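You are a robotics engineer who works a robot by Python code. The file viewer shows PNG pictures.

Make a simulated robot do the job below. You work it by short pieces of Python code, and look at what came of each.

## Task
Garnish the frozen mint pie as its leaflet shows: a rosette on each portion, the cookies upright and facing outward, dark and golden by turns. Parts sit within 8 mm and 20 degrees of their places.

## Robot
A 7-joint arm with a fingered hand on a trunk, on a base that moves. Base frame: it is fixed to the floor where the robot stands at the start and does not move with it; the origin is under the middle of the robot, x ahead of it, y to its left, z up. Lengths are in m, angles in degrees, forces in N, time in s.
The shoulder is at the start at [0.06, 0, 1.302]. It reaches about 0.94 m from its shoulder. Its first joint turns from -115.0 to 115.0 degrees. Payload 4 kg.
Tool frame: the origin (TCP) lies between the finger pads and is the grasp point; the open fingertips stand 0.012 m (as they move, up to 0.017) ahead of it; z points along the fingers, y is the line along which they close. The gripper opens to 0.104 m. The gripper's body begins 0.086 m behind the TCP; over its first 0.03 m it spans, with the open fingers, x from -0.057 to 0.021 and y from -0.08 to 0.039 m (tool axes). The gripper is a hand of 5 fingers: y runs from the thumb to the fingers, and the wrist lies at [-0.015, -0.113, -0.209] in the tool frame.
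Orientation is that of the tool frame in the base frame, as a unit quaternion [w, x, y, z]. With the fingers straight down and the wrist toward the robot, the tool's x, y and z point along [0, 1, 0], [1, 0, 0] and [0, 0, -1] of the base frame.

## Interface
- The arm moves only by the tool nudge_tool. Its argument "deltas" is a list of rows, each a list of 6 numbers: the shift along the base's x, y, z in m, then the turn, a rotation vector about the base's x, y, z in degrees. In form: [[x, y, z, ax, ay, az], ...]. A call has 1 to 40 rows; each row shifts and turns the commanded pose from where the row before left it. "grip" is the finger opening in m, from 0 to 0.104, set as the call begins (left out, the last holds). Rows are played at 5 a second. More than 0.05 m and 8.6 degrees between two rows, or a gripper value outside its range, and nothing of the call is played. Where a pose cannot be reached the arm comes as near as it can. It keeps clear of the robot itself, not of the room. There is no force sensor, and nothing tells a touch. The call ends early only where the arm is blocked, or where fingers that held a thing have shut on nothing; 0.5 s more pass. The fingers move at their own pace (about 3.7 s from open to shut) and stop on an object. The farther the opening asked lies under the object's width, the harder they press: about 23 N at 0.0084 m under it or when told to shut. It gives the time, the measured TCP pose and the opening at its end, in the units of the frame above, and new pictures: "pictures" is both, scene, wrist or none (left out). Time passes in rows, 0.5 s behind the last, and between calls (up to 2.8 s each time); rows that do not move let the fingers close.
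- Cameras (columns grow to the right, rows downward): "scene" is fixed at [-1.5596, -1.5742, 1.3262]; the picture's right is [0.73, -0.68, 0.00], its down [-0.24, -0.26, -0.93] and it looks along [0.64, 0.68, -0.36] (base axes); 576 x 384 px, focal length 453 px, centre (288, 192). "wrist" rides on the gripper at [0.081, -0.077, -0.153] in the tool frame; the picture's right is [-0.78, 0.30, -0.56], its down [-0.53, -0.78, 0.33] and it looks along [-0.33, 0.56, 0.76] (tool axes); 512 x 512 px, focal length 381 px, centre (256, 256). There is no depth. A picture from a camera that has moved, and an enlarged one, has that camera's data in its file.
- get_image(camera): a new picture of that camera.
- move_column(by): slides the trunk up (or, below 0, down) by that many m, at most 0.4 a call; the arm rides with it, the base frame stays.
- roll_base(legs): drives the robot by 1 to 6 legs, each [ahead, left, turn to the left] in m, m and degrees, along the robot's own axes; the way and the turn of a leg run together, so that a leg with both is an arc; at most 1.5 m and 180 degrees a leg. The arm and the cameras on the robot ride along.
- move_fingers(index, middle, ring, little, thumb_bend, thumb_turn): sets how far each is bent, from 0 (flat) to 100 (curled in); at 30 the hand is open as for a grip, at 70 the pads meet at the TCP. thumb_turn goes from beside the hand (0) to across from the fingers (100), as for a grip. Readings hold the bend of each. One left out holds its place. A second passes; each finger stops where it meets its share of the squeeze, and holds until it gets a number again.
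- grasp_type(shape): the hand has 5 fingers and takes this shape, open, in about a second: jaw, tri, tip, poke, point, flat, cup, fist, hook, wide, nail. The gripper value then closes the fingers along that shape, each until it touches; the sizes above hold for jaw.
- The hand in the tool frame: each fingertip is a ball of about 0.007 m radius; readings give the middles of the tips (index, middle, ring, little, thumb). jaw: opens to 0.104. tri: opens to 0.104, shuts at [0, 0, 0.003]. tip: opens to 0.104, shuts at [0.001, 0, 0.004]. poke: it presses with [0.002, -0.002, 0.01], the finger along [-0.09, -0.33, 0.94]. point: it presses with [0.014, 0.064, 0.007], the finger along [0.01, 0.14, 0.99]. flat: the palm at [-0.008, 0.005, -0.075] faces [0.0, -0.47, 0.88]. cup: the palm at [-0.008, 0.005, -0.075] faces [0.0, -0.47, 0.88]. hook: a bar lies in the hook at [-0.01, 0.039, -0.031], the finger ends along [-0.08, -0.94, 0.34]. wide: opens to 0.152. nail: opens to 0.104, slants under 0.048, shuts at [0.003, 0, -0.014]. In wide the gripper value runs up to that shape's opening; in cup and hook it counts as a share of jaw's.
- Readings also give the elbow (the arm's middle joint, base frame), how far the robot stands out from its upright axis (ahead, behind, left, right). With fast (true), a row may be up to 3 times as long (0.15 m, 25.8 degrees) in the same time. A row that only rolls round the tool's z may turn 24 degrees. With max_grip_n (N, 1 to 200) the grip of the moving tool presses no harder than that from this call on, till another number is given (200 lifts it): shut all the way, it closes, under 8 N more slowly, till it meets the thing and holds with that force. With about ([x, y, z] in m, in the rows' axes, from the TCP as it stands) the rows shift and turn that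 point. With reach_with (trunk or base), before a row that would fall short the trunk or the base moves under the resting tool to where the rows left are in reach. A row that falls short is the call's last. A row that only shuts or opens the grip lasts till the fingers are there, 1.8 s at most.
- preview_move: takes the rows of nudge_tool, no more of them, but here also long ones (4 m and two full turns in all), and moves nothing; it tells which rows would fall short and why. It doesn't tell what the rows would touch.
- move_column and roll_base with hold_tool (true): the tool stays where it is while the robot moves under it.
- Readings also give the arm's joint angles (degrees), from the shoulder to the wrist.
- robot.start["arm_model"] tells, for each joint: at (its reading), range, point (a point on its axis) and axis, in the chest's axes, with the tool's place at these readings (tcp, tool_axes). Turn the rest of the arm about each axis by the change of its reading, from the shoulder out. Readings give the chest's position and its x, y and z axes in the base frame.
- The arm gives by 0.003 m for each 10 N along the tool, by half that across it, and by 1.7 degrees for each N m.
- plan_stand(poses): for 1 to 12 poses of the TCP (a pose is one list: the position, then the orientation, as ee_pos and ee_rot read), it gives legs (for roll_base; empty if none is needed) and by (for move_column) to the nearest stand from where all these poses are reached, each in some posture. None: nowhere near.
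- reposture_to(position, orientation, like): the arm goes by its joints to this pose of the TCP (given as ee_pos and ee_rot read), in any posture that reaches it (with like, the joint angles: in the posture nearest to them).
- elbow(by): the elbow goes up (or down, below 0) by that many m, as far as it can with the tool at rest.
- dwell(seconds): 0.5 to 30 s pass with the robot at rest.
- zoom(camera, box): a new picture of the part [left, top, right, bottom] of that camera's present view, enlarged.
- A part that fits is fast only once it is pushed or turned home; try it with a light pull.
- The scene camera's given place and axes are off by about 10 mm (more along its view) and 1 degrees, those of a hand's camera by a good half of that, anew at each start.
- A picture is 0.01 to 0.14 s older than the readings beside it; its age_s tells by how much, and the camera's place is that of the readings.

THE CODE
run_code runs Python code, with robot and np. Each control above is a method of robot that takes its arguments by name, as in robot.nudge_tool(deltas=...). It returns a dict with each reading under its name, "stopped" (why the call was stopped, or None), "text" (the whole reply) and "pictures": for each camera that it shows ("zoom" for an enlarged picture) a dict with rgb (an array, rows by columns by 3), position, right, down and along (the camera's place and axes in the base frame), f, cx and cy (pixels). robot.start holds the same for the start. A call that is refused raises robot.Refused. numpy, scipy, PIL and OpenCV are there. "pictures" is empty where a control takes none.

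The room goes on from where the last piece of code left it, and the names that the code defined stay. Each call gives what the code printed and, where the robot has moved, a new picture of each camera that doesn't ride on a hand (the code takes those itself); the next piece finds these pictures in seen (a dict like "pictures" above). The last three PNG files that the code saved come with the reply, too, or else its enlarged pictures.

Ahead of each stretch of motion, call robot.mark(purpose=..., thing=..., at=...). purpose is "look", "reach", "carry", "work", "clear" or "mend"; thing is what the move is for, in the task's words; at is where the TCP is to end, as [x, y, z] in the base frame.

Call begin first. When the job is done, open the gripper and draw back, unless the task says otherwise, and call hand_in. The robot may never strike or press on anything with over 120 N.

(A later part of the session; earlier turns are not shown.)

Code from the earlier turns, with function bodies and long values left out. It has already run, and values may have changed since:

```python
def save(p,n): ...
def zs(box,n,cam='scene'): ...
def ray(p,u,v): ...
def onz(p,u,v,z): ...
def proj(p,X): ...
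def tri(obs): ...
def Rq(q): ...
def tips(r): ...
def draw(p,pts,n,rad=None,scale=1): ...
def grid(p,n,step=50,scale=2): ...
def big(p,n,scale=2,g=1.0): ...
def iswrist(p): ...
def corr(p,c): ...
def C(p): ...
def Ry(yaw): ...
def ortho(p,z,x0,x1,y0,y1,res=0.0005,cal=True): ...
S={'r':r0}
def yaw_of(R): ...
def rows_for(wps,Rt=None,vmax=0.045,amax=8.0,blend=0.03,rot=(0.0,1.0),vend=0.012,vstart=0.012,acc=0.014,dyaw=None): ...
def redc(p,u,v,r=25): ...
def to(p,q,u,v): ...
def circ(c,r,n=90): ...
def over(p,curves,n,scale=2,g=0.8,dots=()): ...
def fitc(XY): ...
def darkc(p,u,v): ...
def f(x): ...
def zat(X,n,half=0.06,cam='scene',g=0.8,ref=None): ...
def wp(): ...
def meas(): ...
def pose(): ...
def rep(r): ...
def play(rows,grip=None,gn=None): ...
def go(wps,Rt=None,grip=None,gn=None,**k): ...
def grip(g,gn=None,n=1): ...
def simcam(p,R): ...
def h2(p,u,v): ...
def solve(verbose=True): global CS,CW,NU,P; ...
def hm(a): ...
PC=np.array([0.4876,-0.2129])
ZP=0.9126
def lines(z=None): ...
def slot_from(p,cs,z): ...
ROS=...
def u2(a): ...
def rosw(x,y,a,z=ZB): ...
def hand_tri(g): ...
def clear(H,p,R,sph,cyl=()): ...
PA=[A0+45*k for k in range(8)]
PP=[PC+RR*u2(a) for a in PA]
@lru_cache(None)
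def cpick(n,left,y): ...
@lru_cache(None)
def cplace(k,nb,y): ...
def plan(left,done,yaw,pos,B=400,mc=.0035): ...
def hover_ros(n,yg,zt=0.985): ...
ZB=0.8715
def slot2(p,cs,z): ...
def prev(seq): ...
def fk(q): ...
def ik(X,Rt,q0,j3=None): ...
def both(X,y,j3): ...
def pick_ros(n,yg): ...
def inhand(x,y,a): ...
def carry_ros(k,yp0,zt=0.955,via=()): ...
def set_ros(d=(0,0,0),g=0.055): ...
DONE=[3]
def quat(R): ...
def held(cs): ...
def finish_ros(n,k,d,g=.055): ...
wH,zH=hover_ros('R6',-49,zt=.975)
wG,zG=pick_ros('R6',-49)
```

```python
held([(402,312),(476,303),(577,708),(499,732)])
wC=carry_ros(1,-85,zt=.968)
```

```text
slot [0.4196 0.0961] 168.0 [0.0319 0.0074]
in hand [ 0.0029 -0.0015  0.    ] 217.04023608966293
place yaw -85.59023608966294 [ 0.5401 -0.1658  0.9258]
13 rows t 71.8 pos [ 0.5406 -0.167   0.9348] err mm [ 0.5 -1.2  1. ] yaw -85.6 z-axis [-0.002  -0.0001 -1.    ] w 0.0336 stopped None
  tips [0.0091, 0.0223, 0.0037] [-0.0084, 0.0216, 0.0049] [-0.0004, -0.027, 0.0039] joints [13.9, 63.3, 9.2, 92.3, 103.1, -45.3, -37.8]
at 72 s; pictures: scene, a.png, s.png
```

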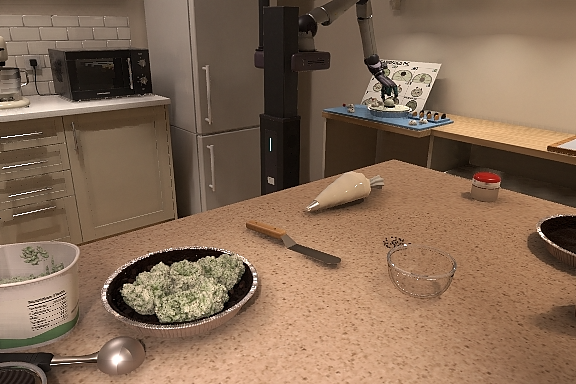

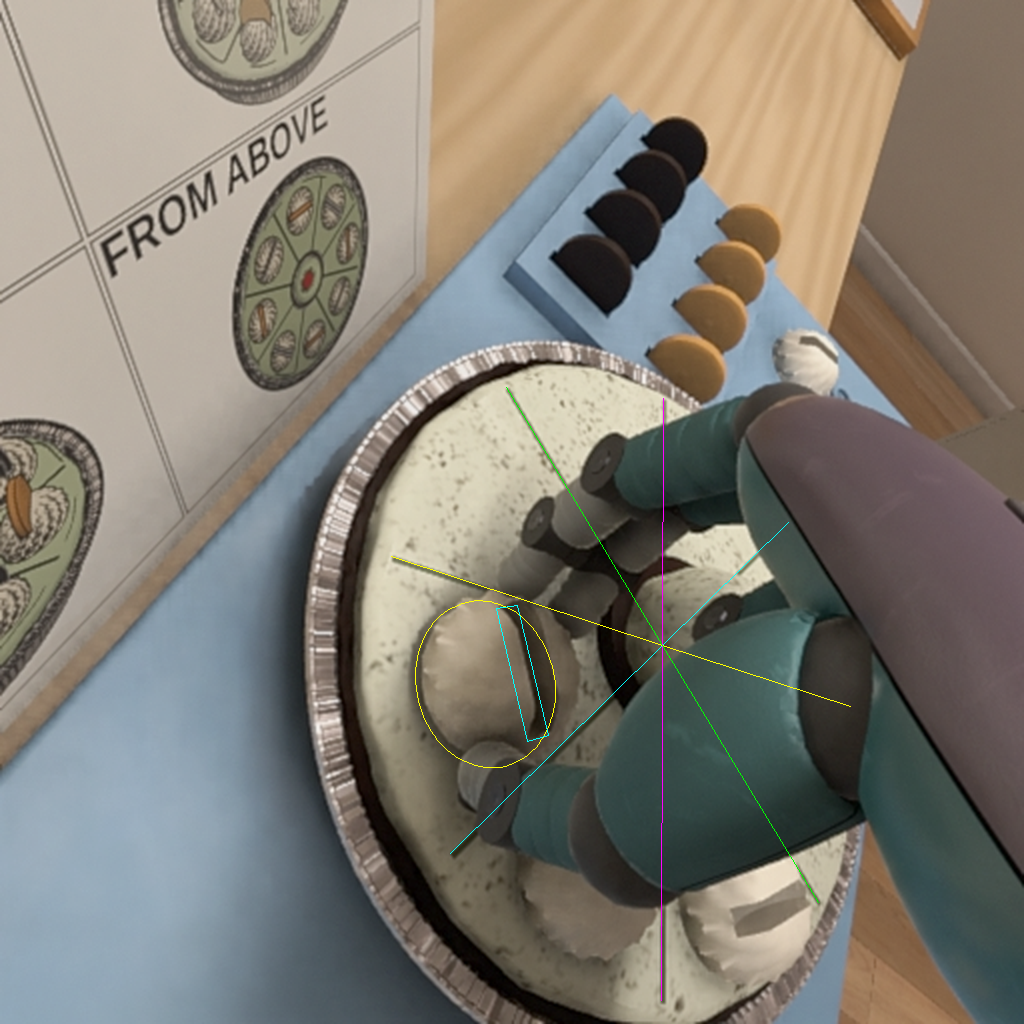

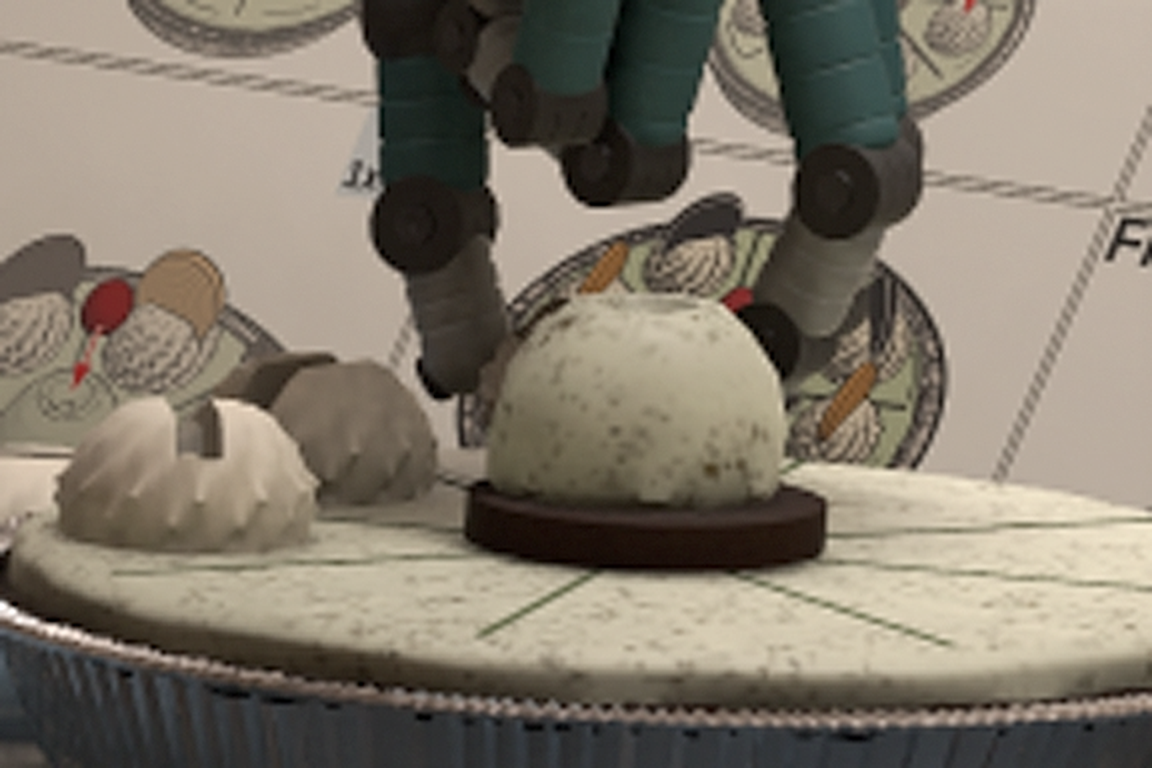

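```python
wCk=zs([245,40,425,220],'tmp.bmp','wrist')
finish_ros('R6',1,(0,.0008,0))
wH,zH=hover_ros('R1',-80,zt=.972)
zat([*PC,.93],'s.png',half=.085);
```

```text
2 rows t 72.7 pos [ 0.5407 -0.1664  0.9279] err mm [ 0.6 -1.4  2.1] yaw -85.6 z-axis [ 0.  0. -1.] w 0.0336 stopped None
  tips [0.0091, 0.0223, 0.0037] [-0.0084, 0.0216, 0.0049] [-0.0004, -0.027, 0.0039] joints [13.6, 64.5, 9.0, 91.8, 102.5, -45.0, -36.9]
1 rows t 74.4 pos [ 0.5387 -0.1661  0.9261] err mm [-1.4 -1.1  0.3] yaw -85.6 z-axis [-0.002  -0.0001 -1.    ] w 0.0552 stopped None
  tips [0.0088, 0.0349, 0.0041] [-0.008, 0.0362, 0.0043] [-0.0004, -0.0354, 0.0035] joints [13.6, 64.5, 9.0, 91.8, 102.5, -45.0, -36.8]
9 rows t 76.7 pos [ 0.5901 -0.0159  0.9161] err mm [0.1 0.1 0.1] yaw -79.9 z-axis [-0.0016 -0.0042 -1.    ] w 0.0552 stopped None
  tips [0.0088, 0.0349, 0.0041] [-0.008, 0.0362, 0.0043] [-0.0004, -0.0354, 0.0035] joints [0.5, 70.4, 16.5, 80.9, 107.7, -56.4, -37.7]
at 77 s; pictures: scene, a.png, h.png, s.png
```

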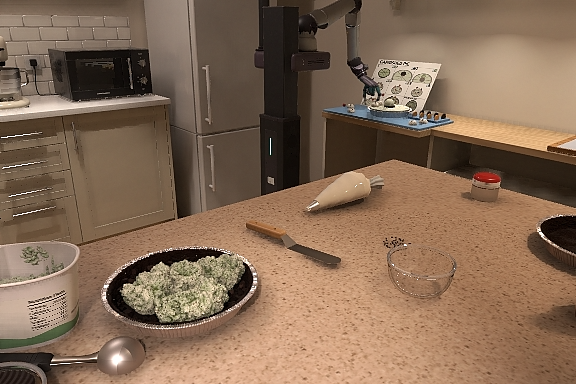

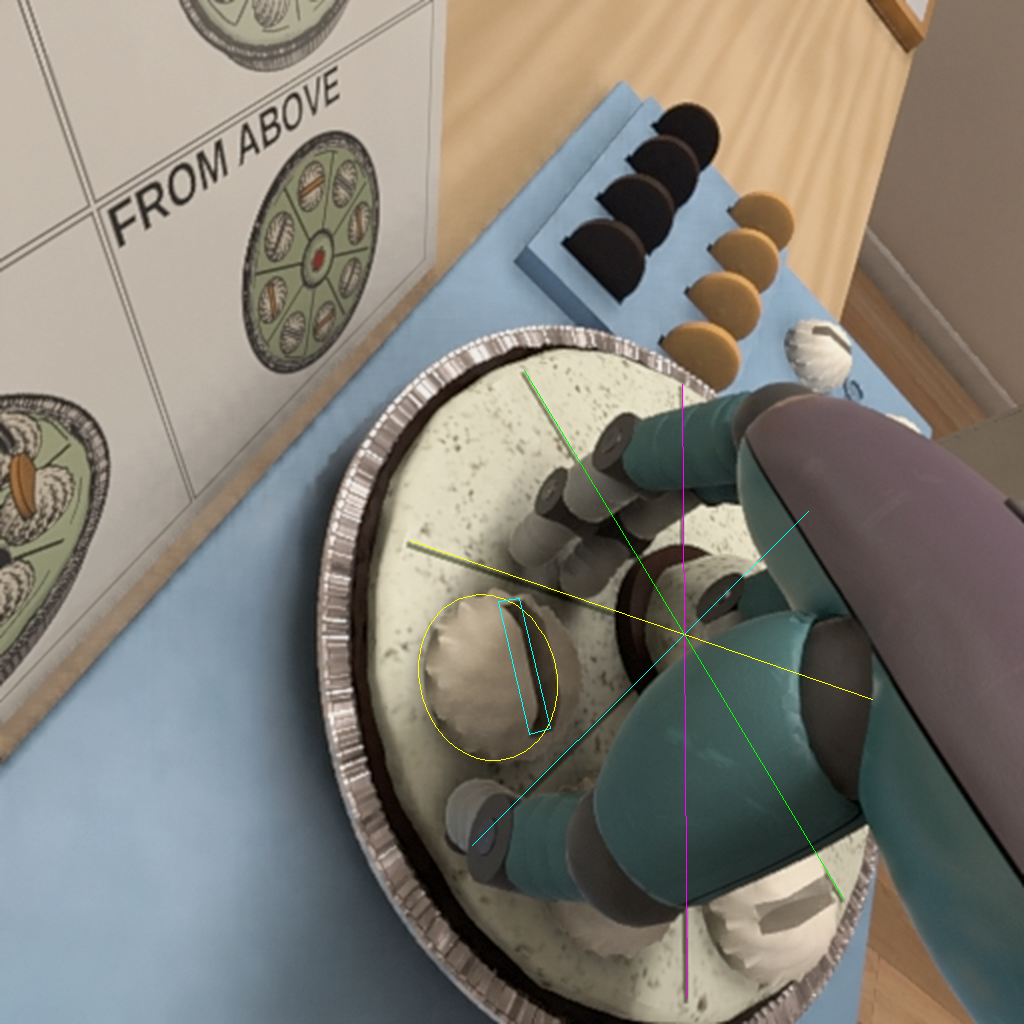

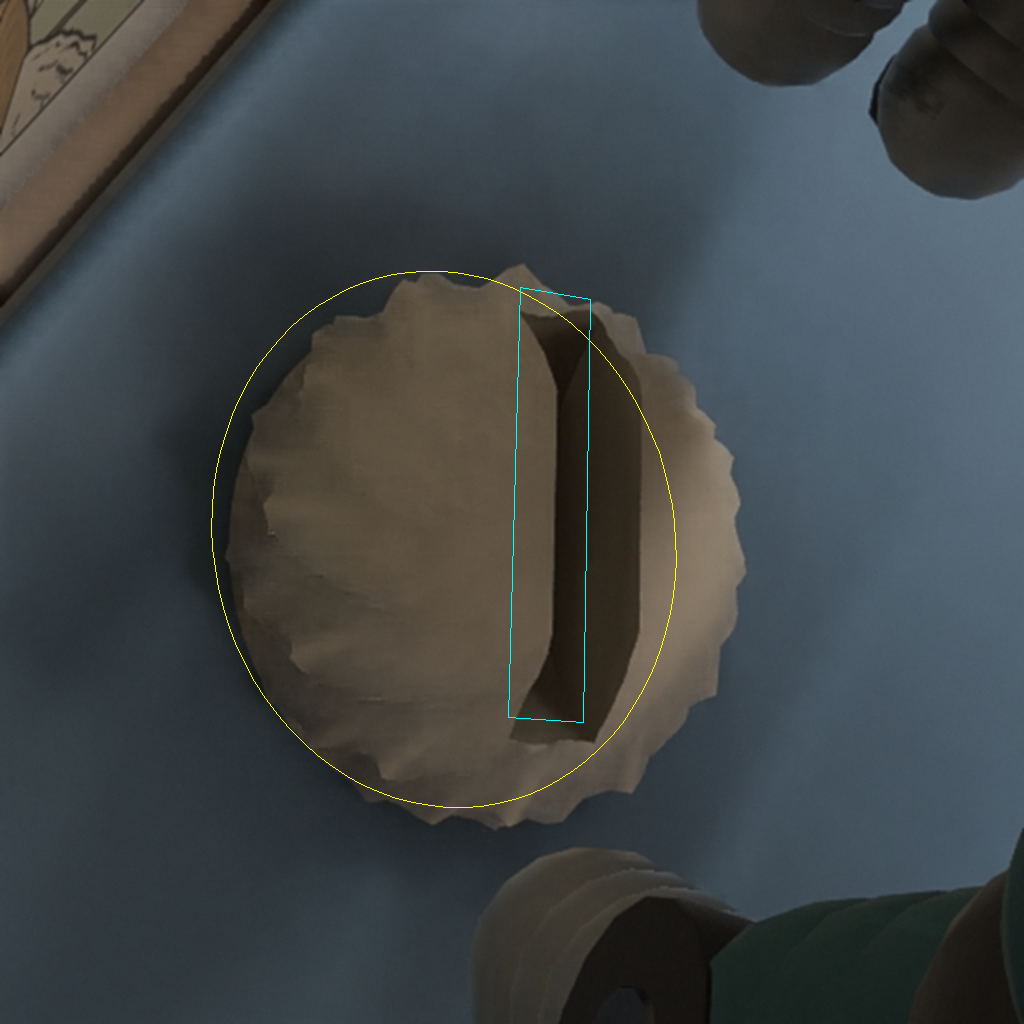

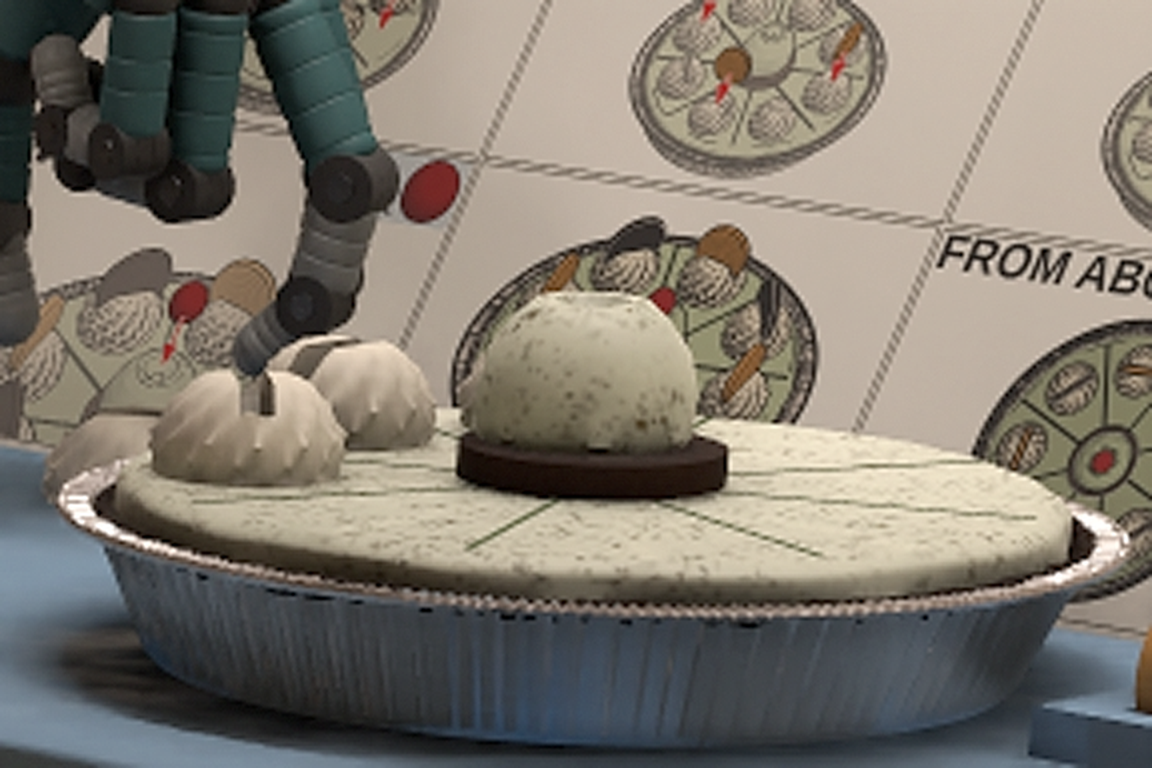

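```python
ROS['R1']=slot2(zH,[(519,311),(590,310),(595,741),(509,737)],ZB+.015)
S['k']=0
wG,zG=pick_ros('R1',-81)
```

```text
slot [ 0.5888 -0.0154] 121.8 [0.0321 0.0069]
4 rows t 78.0 pos [ 0.5882 -0.0162  0.8844] err mm [-0.7  0.2 -0.4] yaw -80.8 z-axis [ 0.002   0.0002 -1.    ] w 0.0552 stopped None
  tips [0.0088, 0.0349, 0.0041] [-0.008, 0.0362, 0.0043] [-0.0004, -0.0354, 0.0035] joints [-0.7, 74.5, 14.6, 78.2, 107.9, -54.6, -35.9]
1 rows t 79.9 pos [ 0.5882 -0.0163  0.8845] err mm [-0.7  0.1 -0.3] yaw -80.8 z-axis [ 0.002   0.0002 -1.    ] w 0.034 stopped None
  tips [0.0078, 0.0245, 0.0042] [-0.0089, 0.0233, 0.0042] [0.0005, -0.0263, 0.0025] joints [-0.7, 74.5, 14.6, 78.2, 107.8, -54.6, -35.9]
4 rows t 81.4 pos [ 0.5885 -0.0151  0.921 ] err mm [-0.4  1.3  1. ] yaw -80.8 z-axis [ 0.002   0.0002 -1.    ] w 0.0347 stopped None
  tips [0.0091, 0.0239, 0.004] [-0.0089, 0.0233, 0.0042] [-0.0007, -0.0269, 0.0032] joints [0.3, 69.5, 16.0, 81.4, 109.0, -56.1, -37.6]
at 81 s; pictures: scene, h.png, s.png
```

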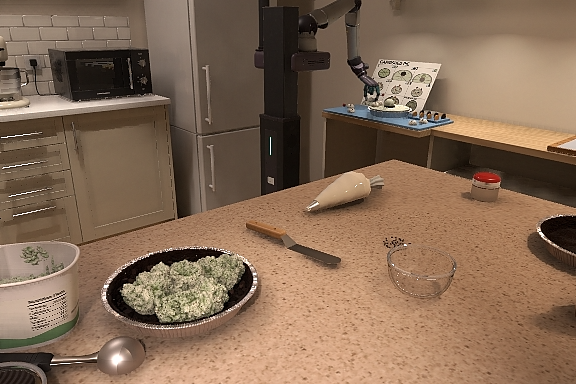

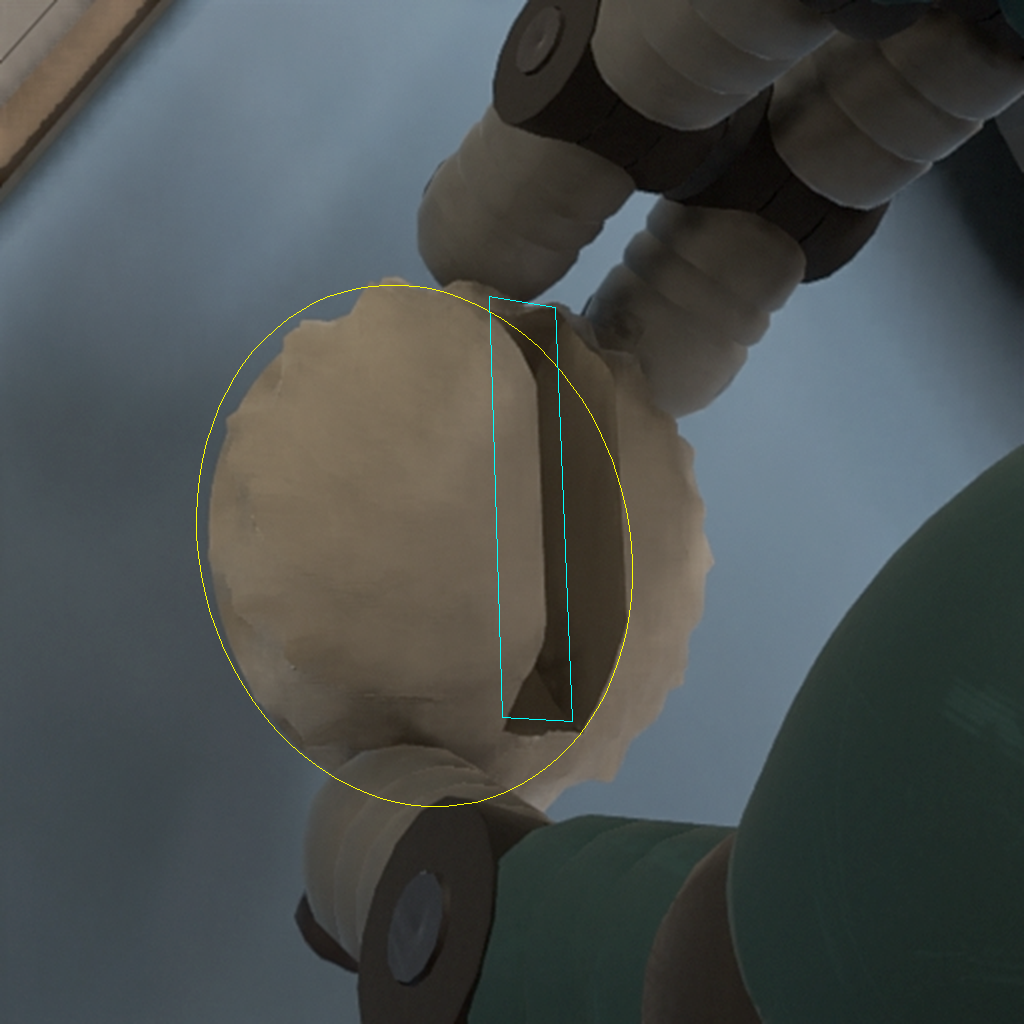

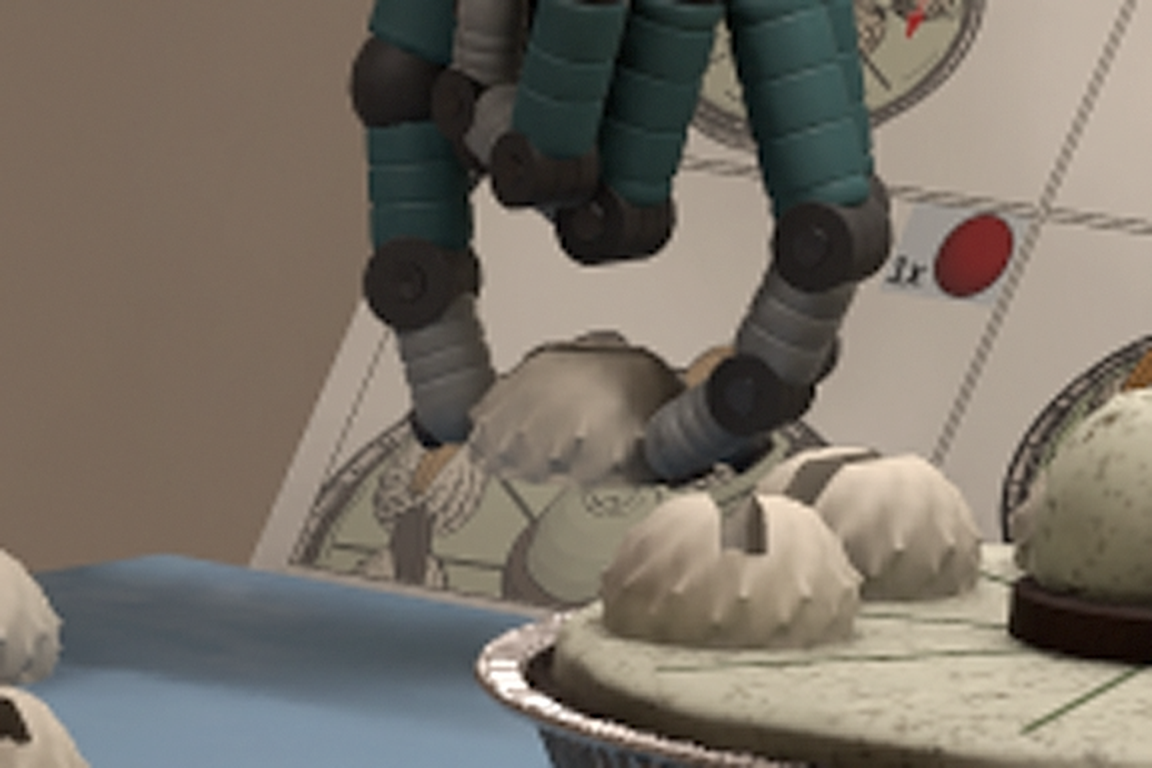

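```python
held([(492,312),(558,308),(581,733),(501,733)])
wC=carry_ros(0,-115,zt=.968)
```

```text
slot [ 0.5883 -0.0147] 121.7 [0.0323 0.0068]
in hand [-0.0002 -0.0004  0.    ] 202.56934907196634
place yaw -116.11934907196634 [ 0.5611 -0.2179  0.9251]
11 rows t 84.0 pos [ 0.5606 -0.218   0.931 ] err mm [-0.5 -0.1 -2.1] yaw -115.8 z-axis [ 0. -0. -1.] w 0.0353 stopped None
  tips [0.0074, 0.024, 0.0029] [-0.0077, 0.0234, 0.0026] [-0.0007, -0.0269, 0.0032] joints [19.5, 71.5, 13.1, 71.4, 122.9, -63.1, -39.5]
at 84 s; pictures: scene, a.png, s.png
```

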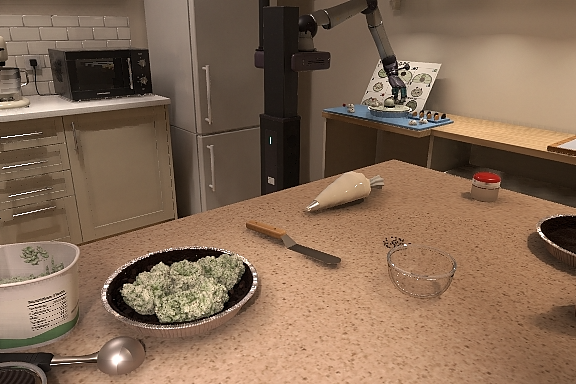

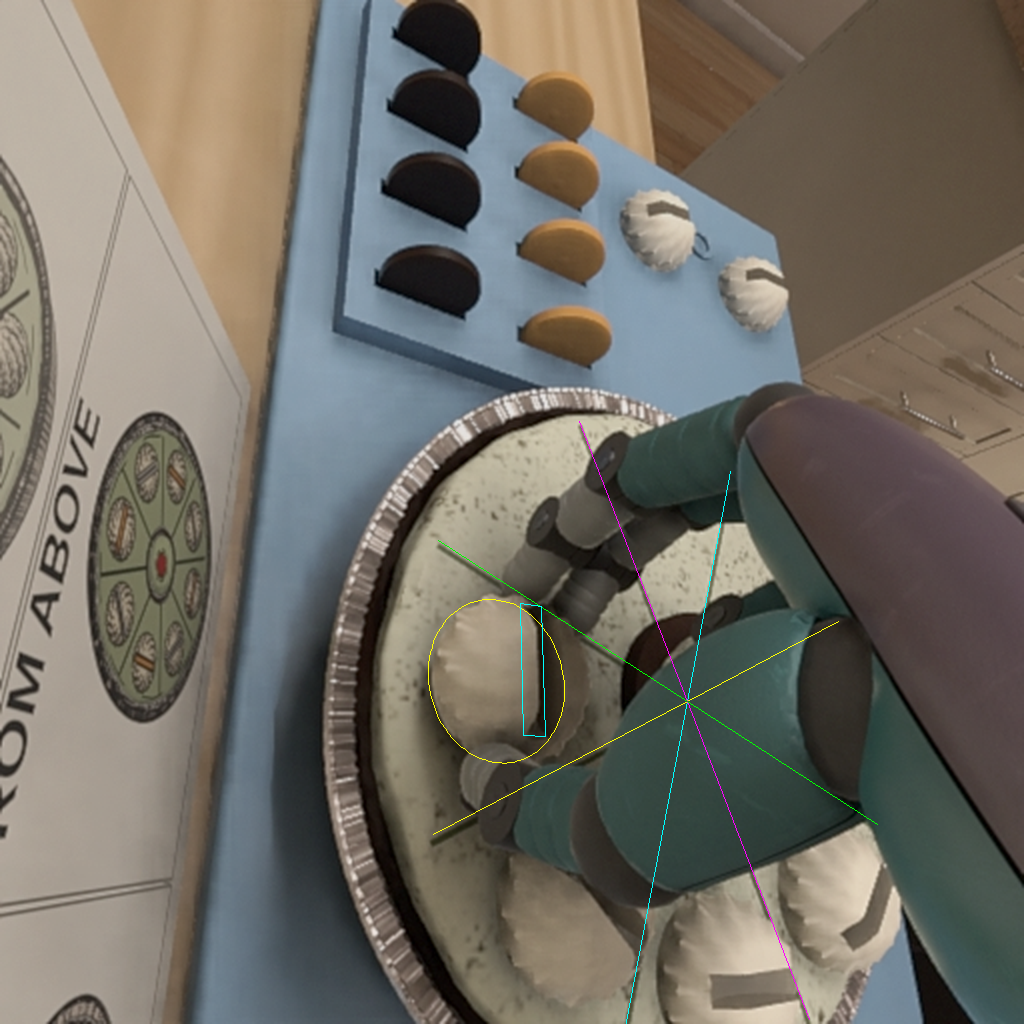

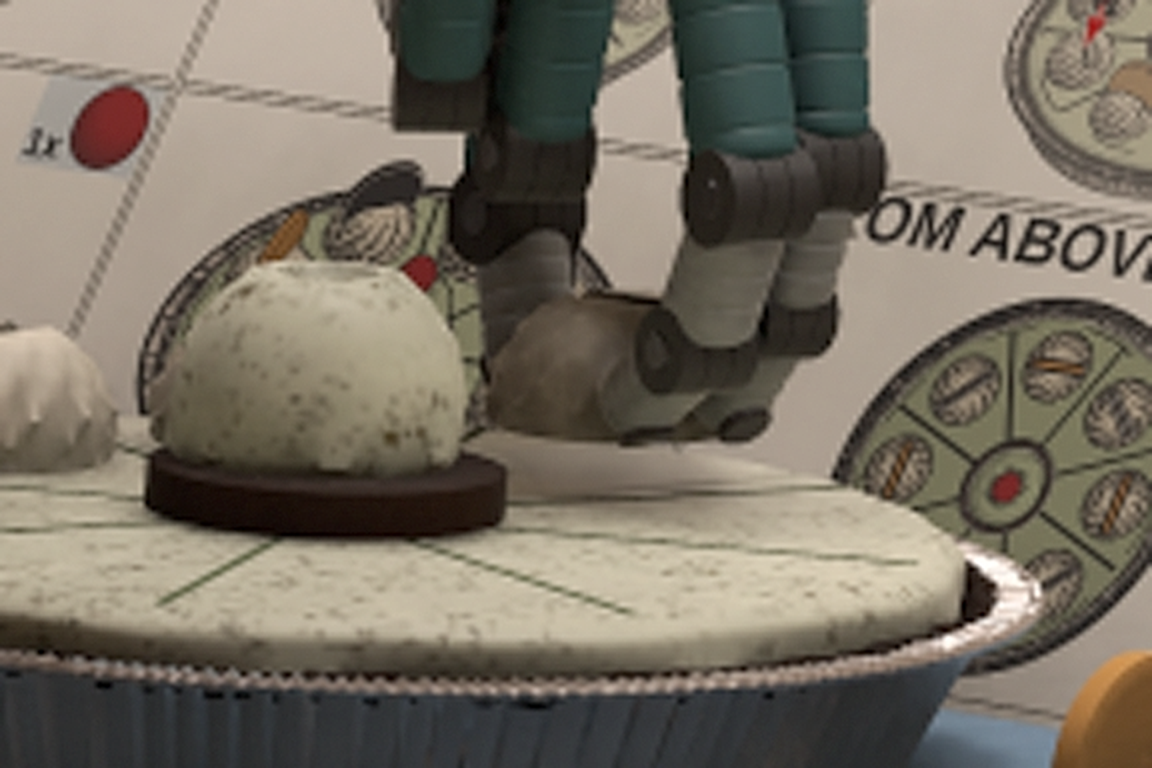

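```python
wCk2=zs([150,0,350,200],'tmp.bmp','wrist'); wCr=zs([300,80,410,190],'tmp.bmp','wrist')
finish_ros('R1',0,(.0005,.0008,.0008))
wH,zH=hover_ros('R4',-78,zt=.985)
zat([*PC,.93],'s.png',half=.085);
```

```text
2 rows t 85.1 pos [ 0.5613 -0.2171  0.9253] err mm [-0.3 -0.  -0.6] yaw -116.1 z-axis [ 0. -0. -1.] w 0.0353 stopped None
  tips [0.0074, 0.024, 0.0029] [-0.0077, 0.0234, 0.0026] [-0.0007, -0.0269, 0.0032] joints [19.4, 72.5, 13.1, 70.7, 122.8, -63.1, -39.0]
1 rows t 86.5 pos [ 0.5611 -0.2171  0.925 ] err mm [-0.5 -0.  -0.9] yaw -116.3 z-axis [-0.0019  0.0005 -1.    ] w 0.055 stopped None
  tips [0.0078, 0.0335, 0.0042] [-0.0077, 0.0348, 0.0046] [-0.0002, -0.0359, 0.0026] joints [19.4, 72.6, 13.1, 70.6, 122.9, -63.1, -39.0]
12 rows t 89.5 pos [ 0.3917 -0.0348  0.9164] err mm [-0.9 -0.5  0.4] yaw -77.9 z-axis [ 0.0004 -0.004  -1.    ] w 0.055 stopped None
  tips [0.0078, 0.0335, 0.0042] [-0.0077, 0.0348, 0.0046] [-0.0002, -0.0359, 0.0026] joints [-3.1, 61.3, 10.9, 120.2, 85.9, -46.7, 0.6]
at 90 s; pictures: scene, a.png, h.png, s.png
```

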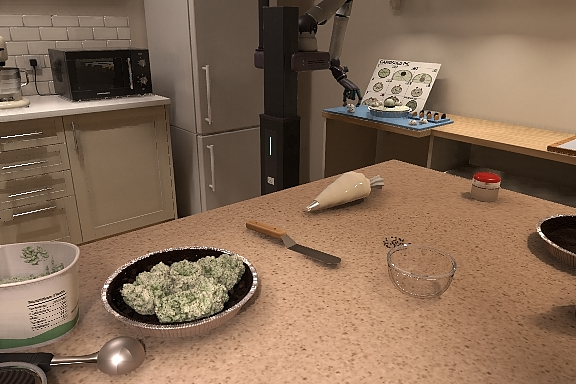

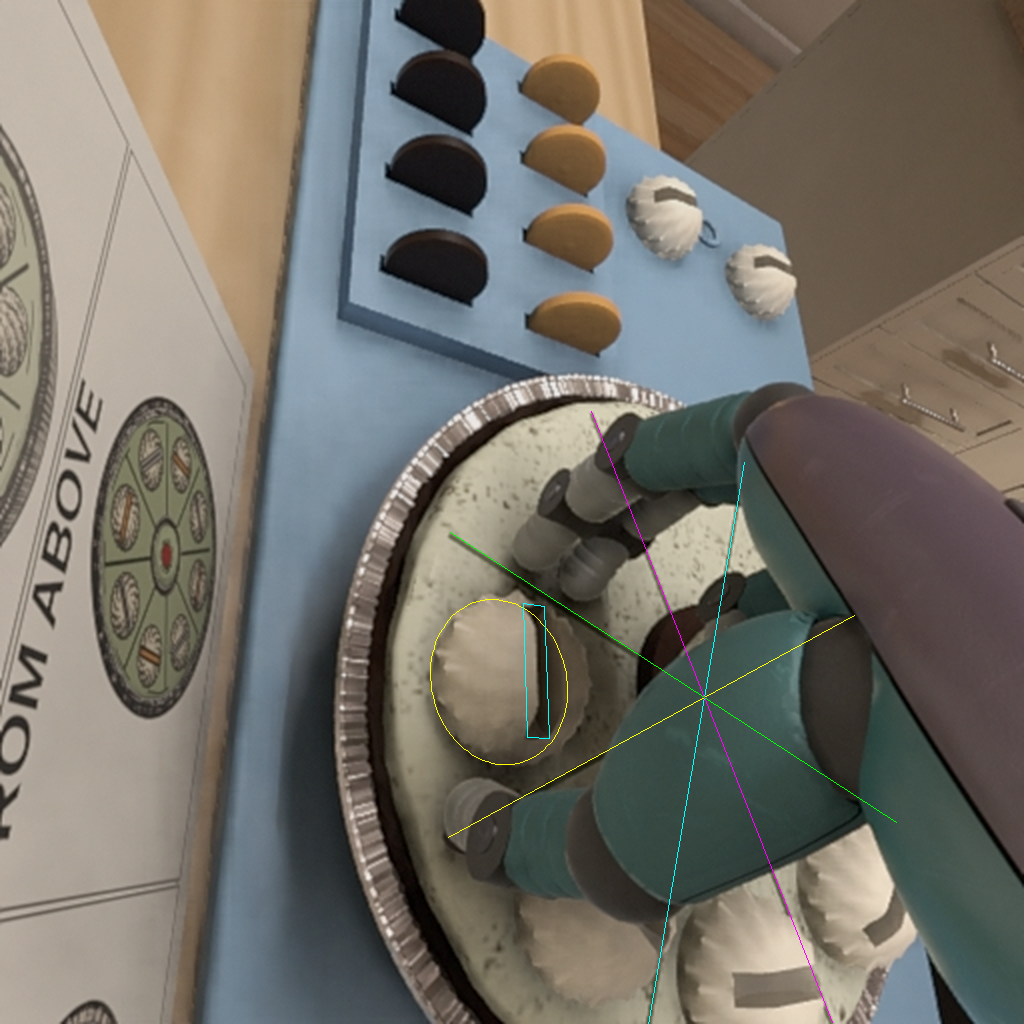

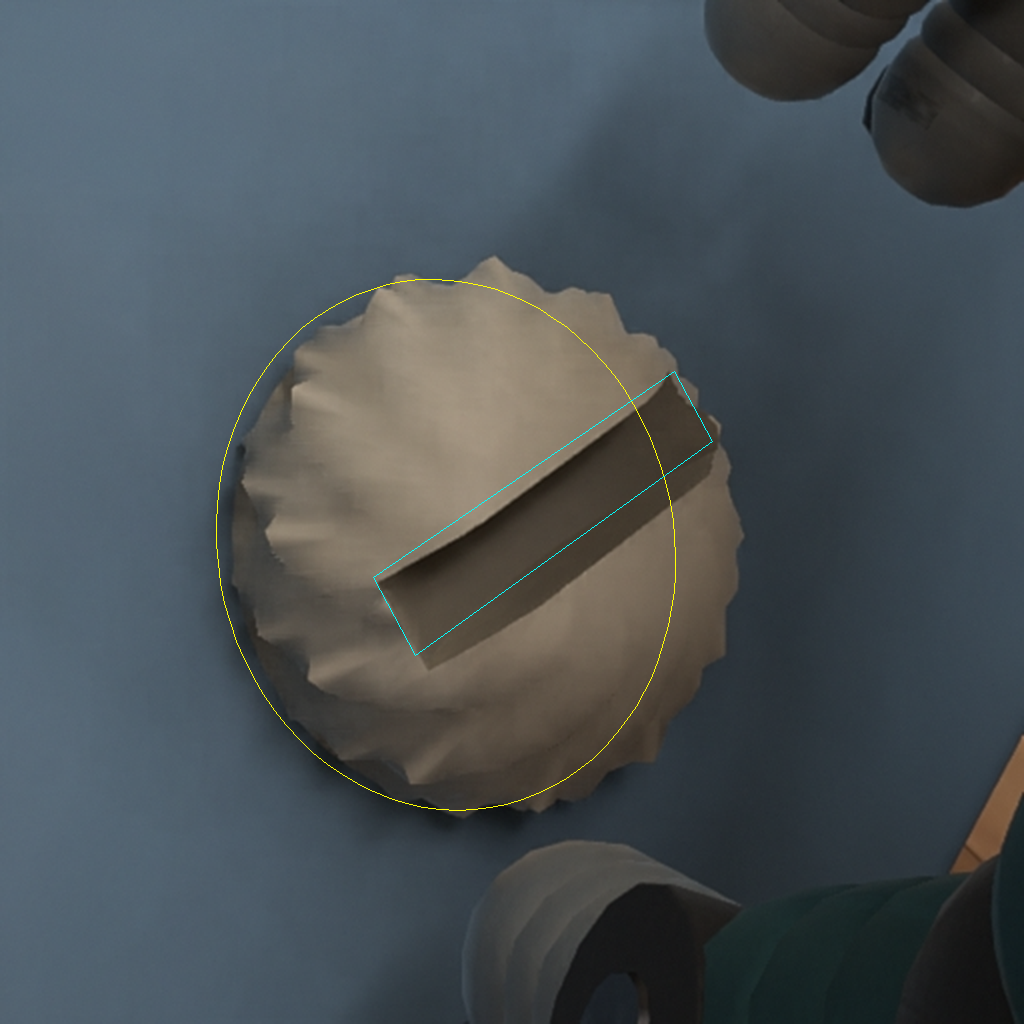

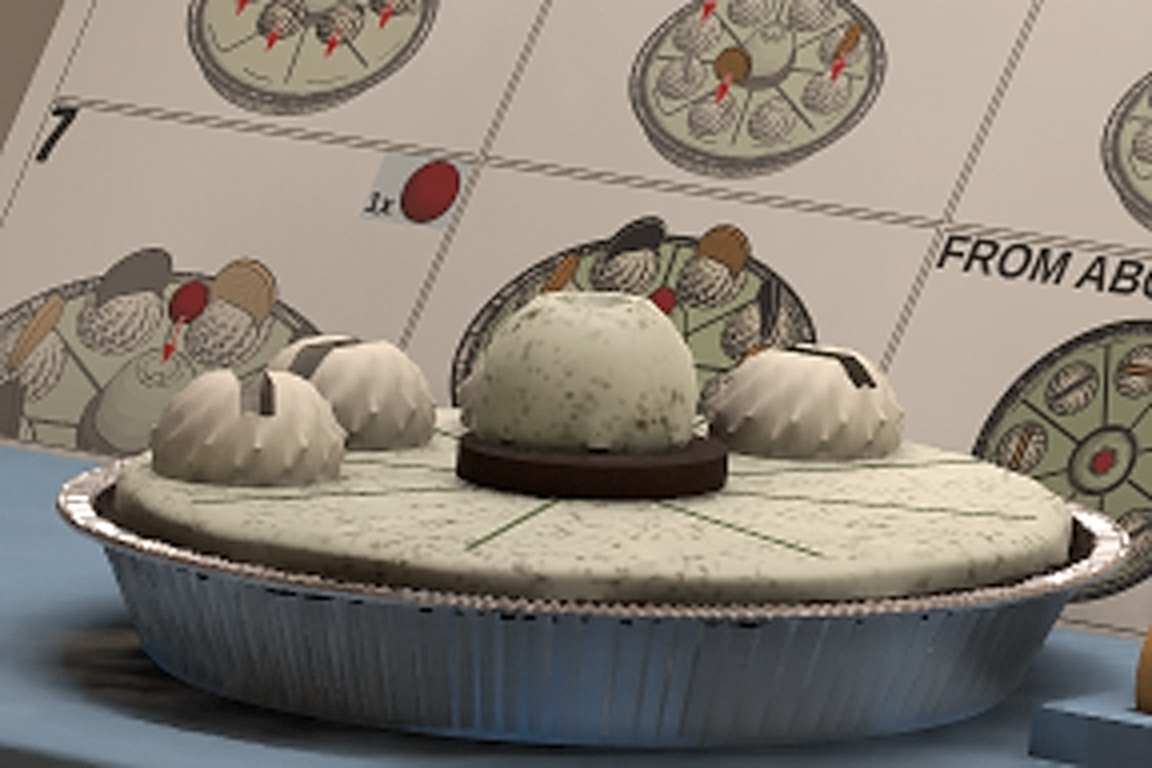

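```python
ROS['R4']=slot2(zH,[(378,582),(428,671),(716,448),(671,376)],ZB+.015)
S['k']=4
wG,zG=pick_ros('R4',-78)
```

```text
slot [ 0.3917 -0.0345] 69.8 [0.0317 0.0071]
4 rows t 90.7 pos [ 0.3906 -0.0359  0.8843] err mm [-1.3 -0.4 -0.5] yaw -77.9 z-axis [ 0.0004 -0.004  -1.    ] w 0.055 stopped None
  tips [0.0078, 0.0335, 0.0042] [-0.0077, 0.0348, 0.0046] [-0.0002, -0.0359, 0.0026] joints [-3.8, 66.9, 9.7, 117.2, 82.5, -46.4, 4.3]
1 rows t 92.6 pos [ 0.3903 -0.0356  0.8839] err mm [-1.6 -0.1 -0.9] yaw -77.9 z-axis [ 0.0004 -0.004  -1.    ] w 0.0352 stopped None
  tips [0.0091, 0.0246, 0.0038] [-0.0085, 0.0241, 0.003] [0.0002, -0.0263, 0.0027] joints [-3.9, 67.0, 9.7, 117.1, 82.5, -46.5, 4.4]
4 rows t 93.9 pos [ 0.3925 -0.0355  0.9196] err mm [ 0.6 -0.  -0.4] yaw -77.9 z-axis [ 0.0004 -0.004  -1.    ] w 0.0352 stopped None
  tips [0.0088, 0.0229, 0.0045] [-0.0085, 0.0241, 0.003] [0.0002, -0.0263, 0.0027] joints [-3.0, 60.5, 10.8, 120.6, 86.1, -46.6, 0.3]
at 94 s; pictures: scene, h.png, s.png
```

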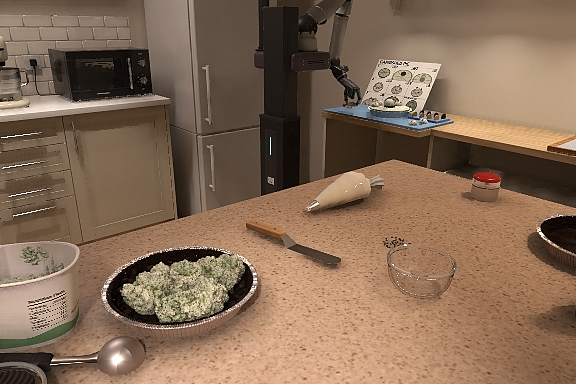

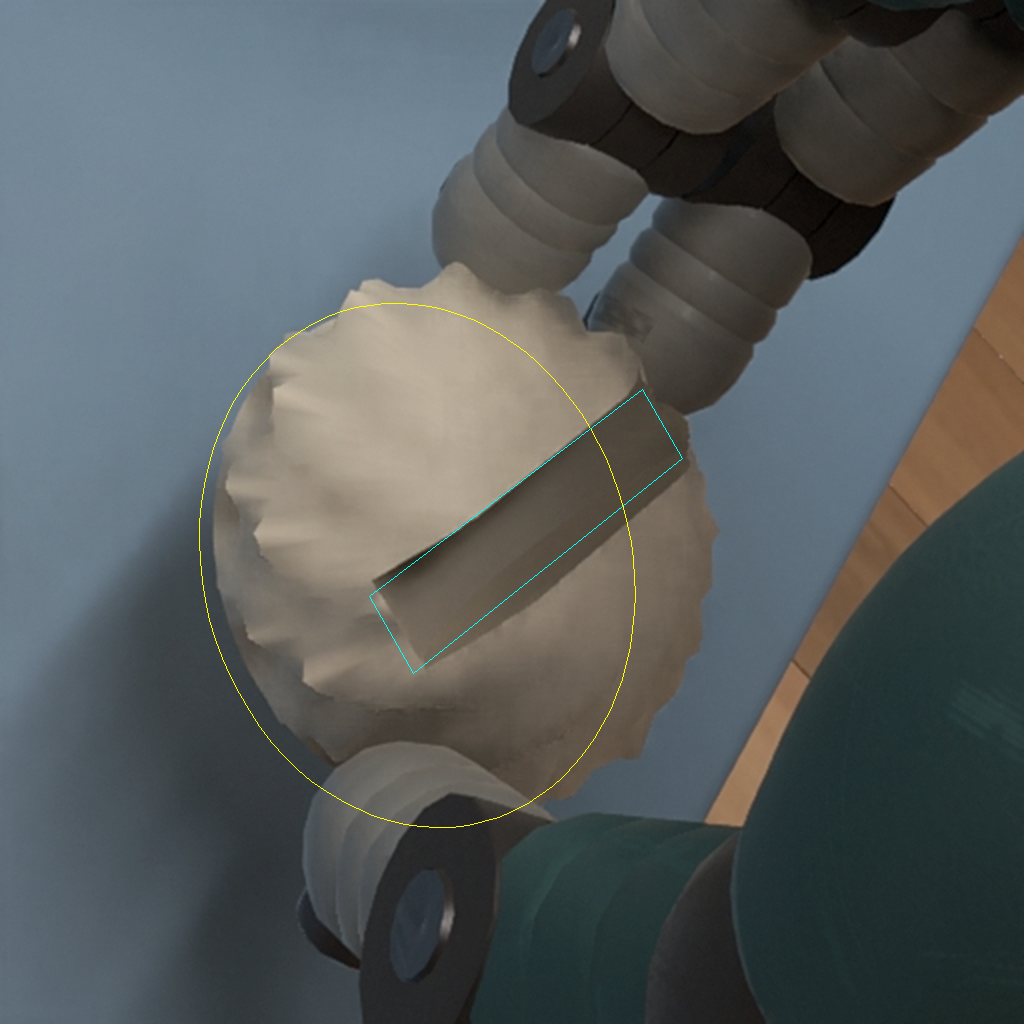

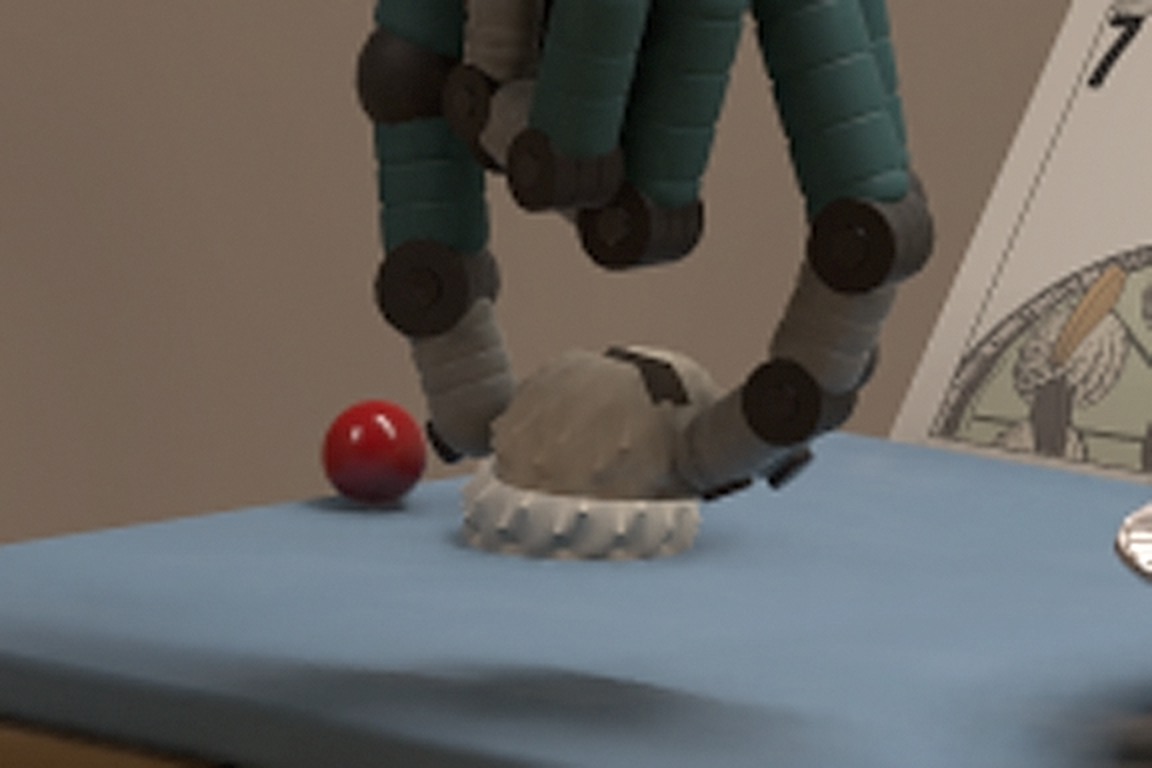

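```python
held([(372,581),(425,667),(690,446),(640,376)])
wC=carry_ros(4,-60,zt=.966)
```

```text
slot [ 0.3919 -0.0354] 70.3 [0.0319 0.0072]
in hand [-0.0005 -0.0002  0.    ] 148.20535945898015
place yaw -61.75535945898014 [ 0.4146 -0.2082  0.9245]
10 rows t 96.4 pos [ 0.4154 -0.2075  0.9322] err mm [ 0.8  0.7 -0.3] yaw -61.8 z-axis [-0.0024  0.0015 -1.    ] w 0.0349 stopped None
  tips [0.0088, 0.0229, 0.0045] [-0.0085, 0.0241, 0.003] [0.0002, -0.0263, 0.0027] joints [21.8, 57.1, -0.3, 120.4, 42.0, -34.9, -2.5]
at 96 s; pictures: scene, a.png, s.png
```

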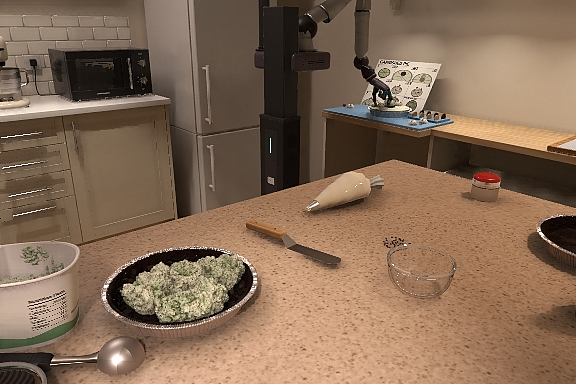

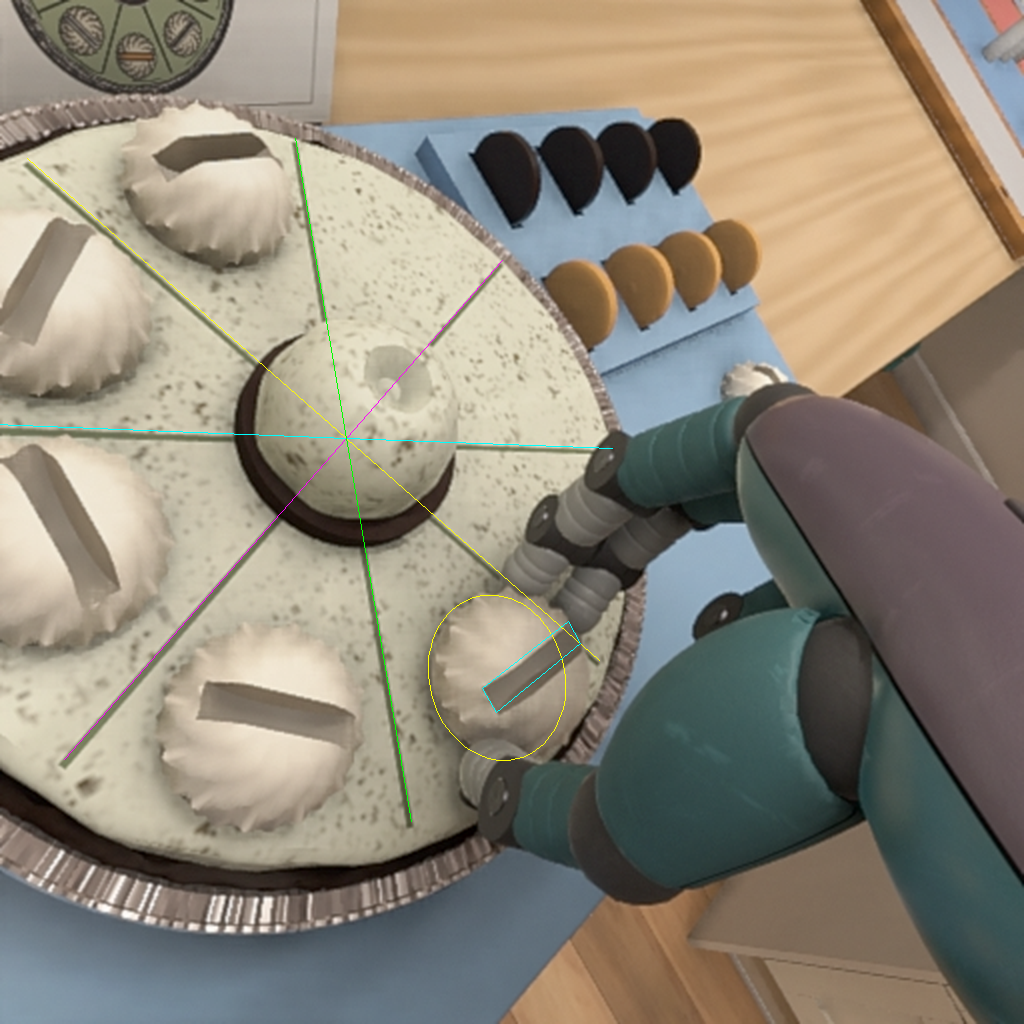

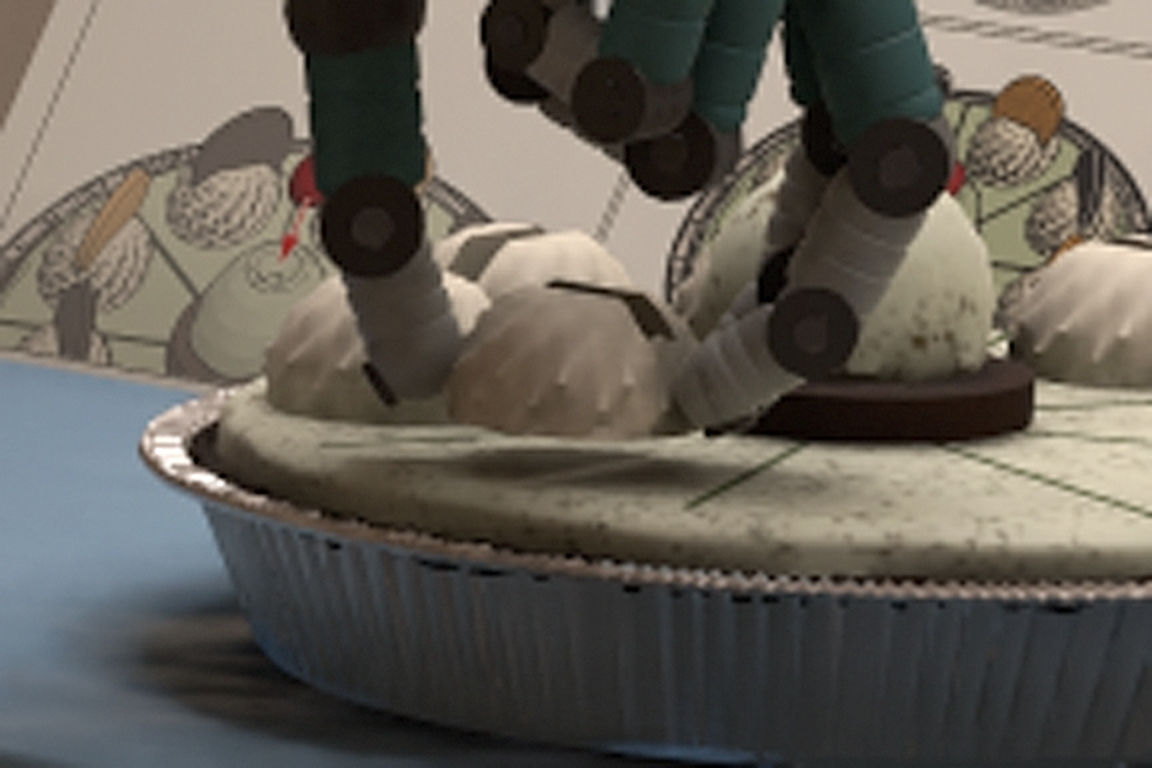

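```python
wP4=wC; wP4z=zs([0,40,256,296],'tmp.bmp','wrist'); wP4y=zs([0,190,256,446],'tmp.bmp','wrist')
finish_ros('R4',4,(0,0,.0003))
wH,zH=hover_ros('R2',-21,zt=.975)
zat([*PC,.93],'s.png',half=.085);
```

```text
2 rows t 97.1 pos [ 0.4145 -0.2093  0.9261] err mm [-0.1 -1.1  1.3] yaw -61.9 z-axis [-0.0024  0.0015 -1.    ] w 0.0352 stopped None
  tips [0.0088, 0.0229, 0.0045] [-0.0085, 0.0241, 0.003] [0.0002, -0.0263, 0.0027] joints [22.0, 58.5, -0.1, 119.7, 41.4, -35.6, -1.9]
1 rows t 98.7 pos [ 0.4141 -0.209   0.9256] err mm [-0.5 -0.8  0.8] yaw -61.9 z-axis [-0.0019 -0.0005 -1.    ] w 0.056 stopped None
  tips [0.009, 0.0353, 0.0043] [-0.0086, 0.0334, 0.0042] [0.0, -0.0365, 0.003] joints [22.0, 58.6, 0.0, 119.7, 41.3, -35.7, -1.8]
12 rows t 101.6 pos [0.5035 0.059  0.9158] err mm [-0.5  0.  -0.2] yaw -21.2 z-axis [ 0.0011 -0.0017 -1.    ] w 0.0561 stopped None
  tips [0.009, 0.0353, 0.0043] [-0.0082, 0.0346, 0.0041] [0.0, -0.0365, 0.003] joints [-5.6, 61.3, 9.4, 113.5, 43.7, -37.9, -16.1]
at 102 s; pictures: scene, a.png, h.png, s.png
```

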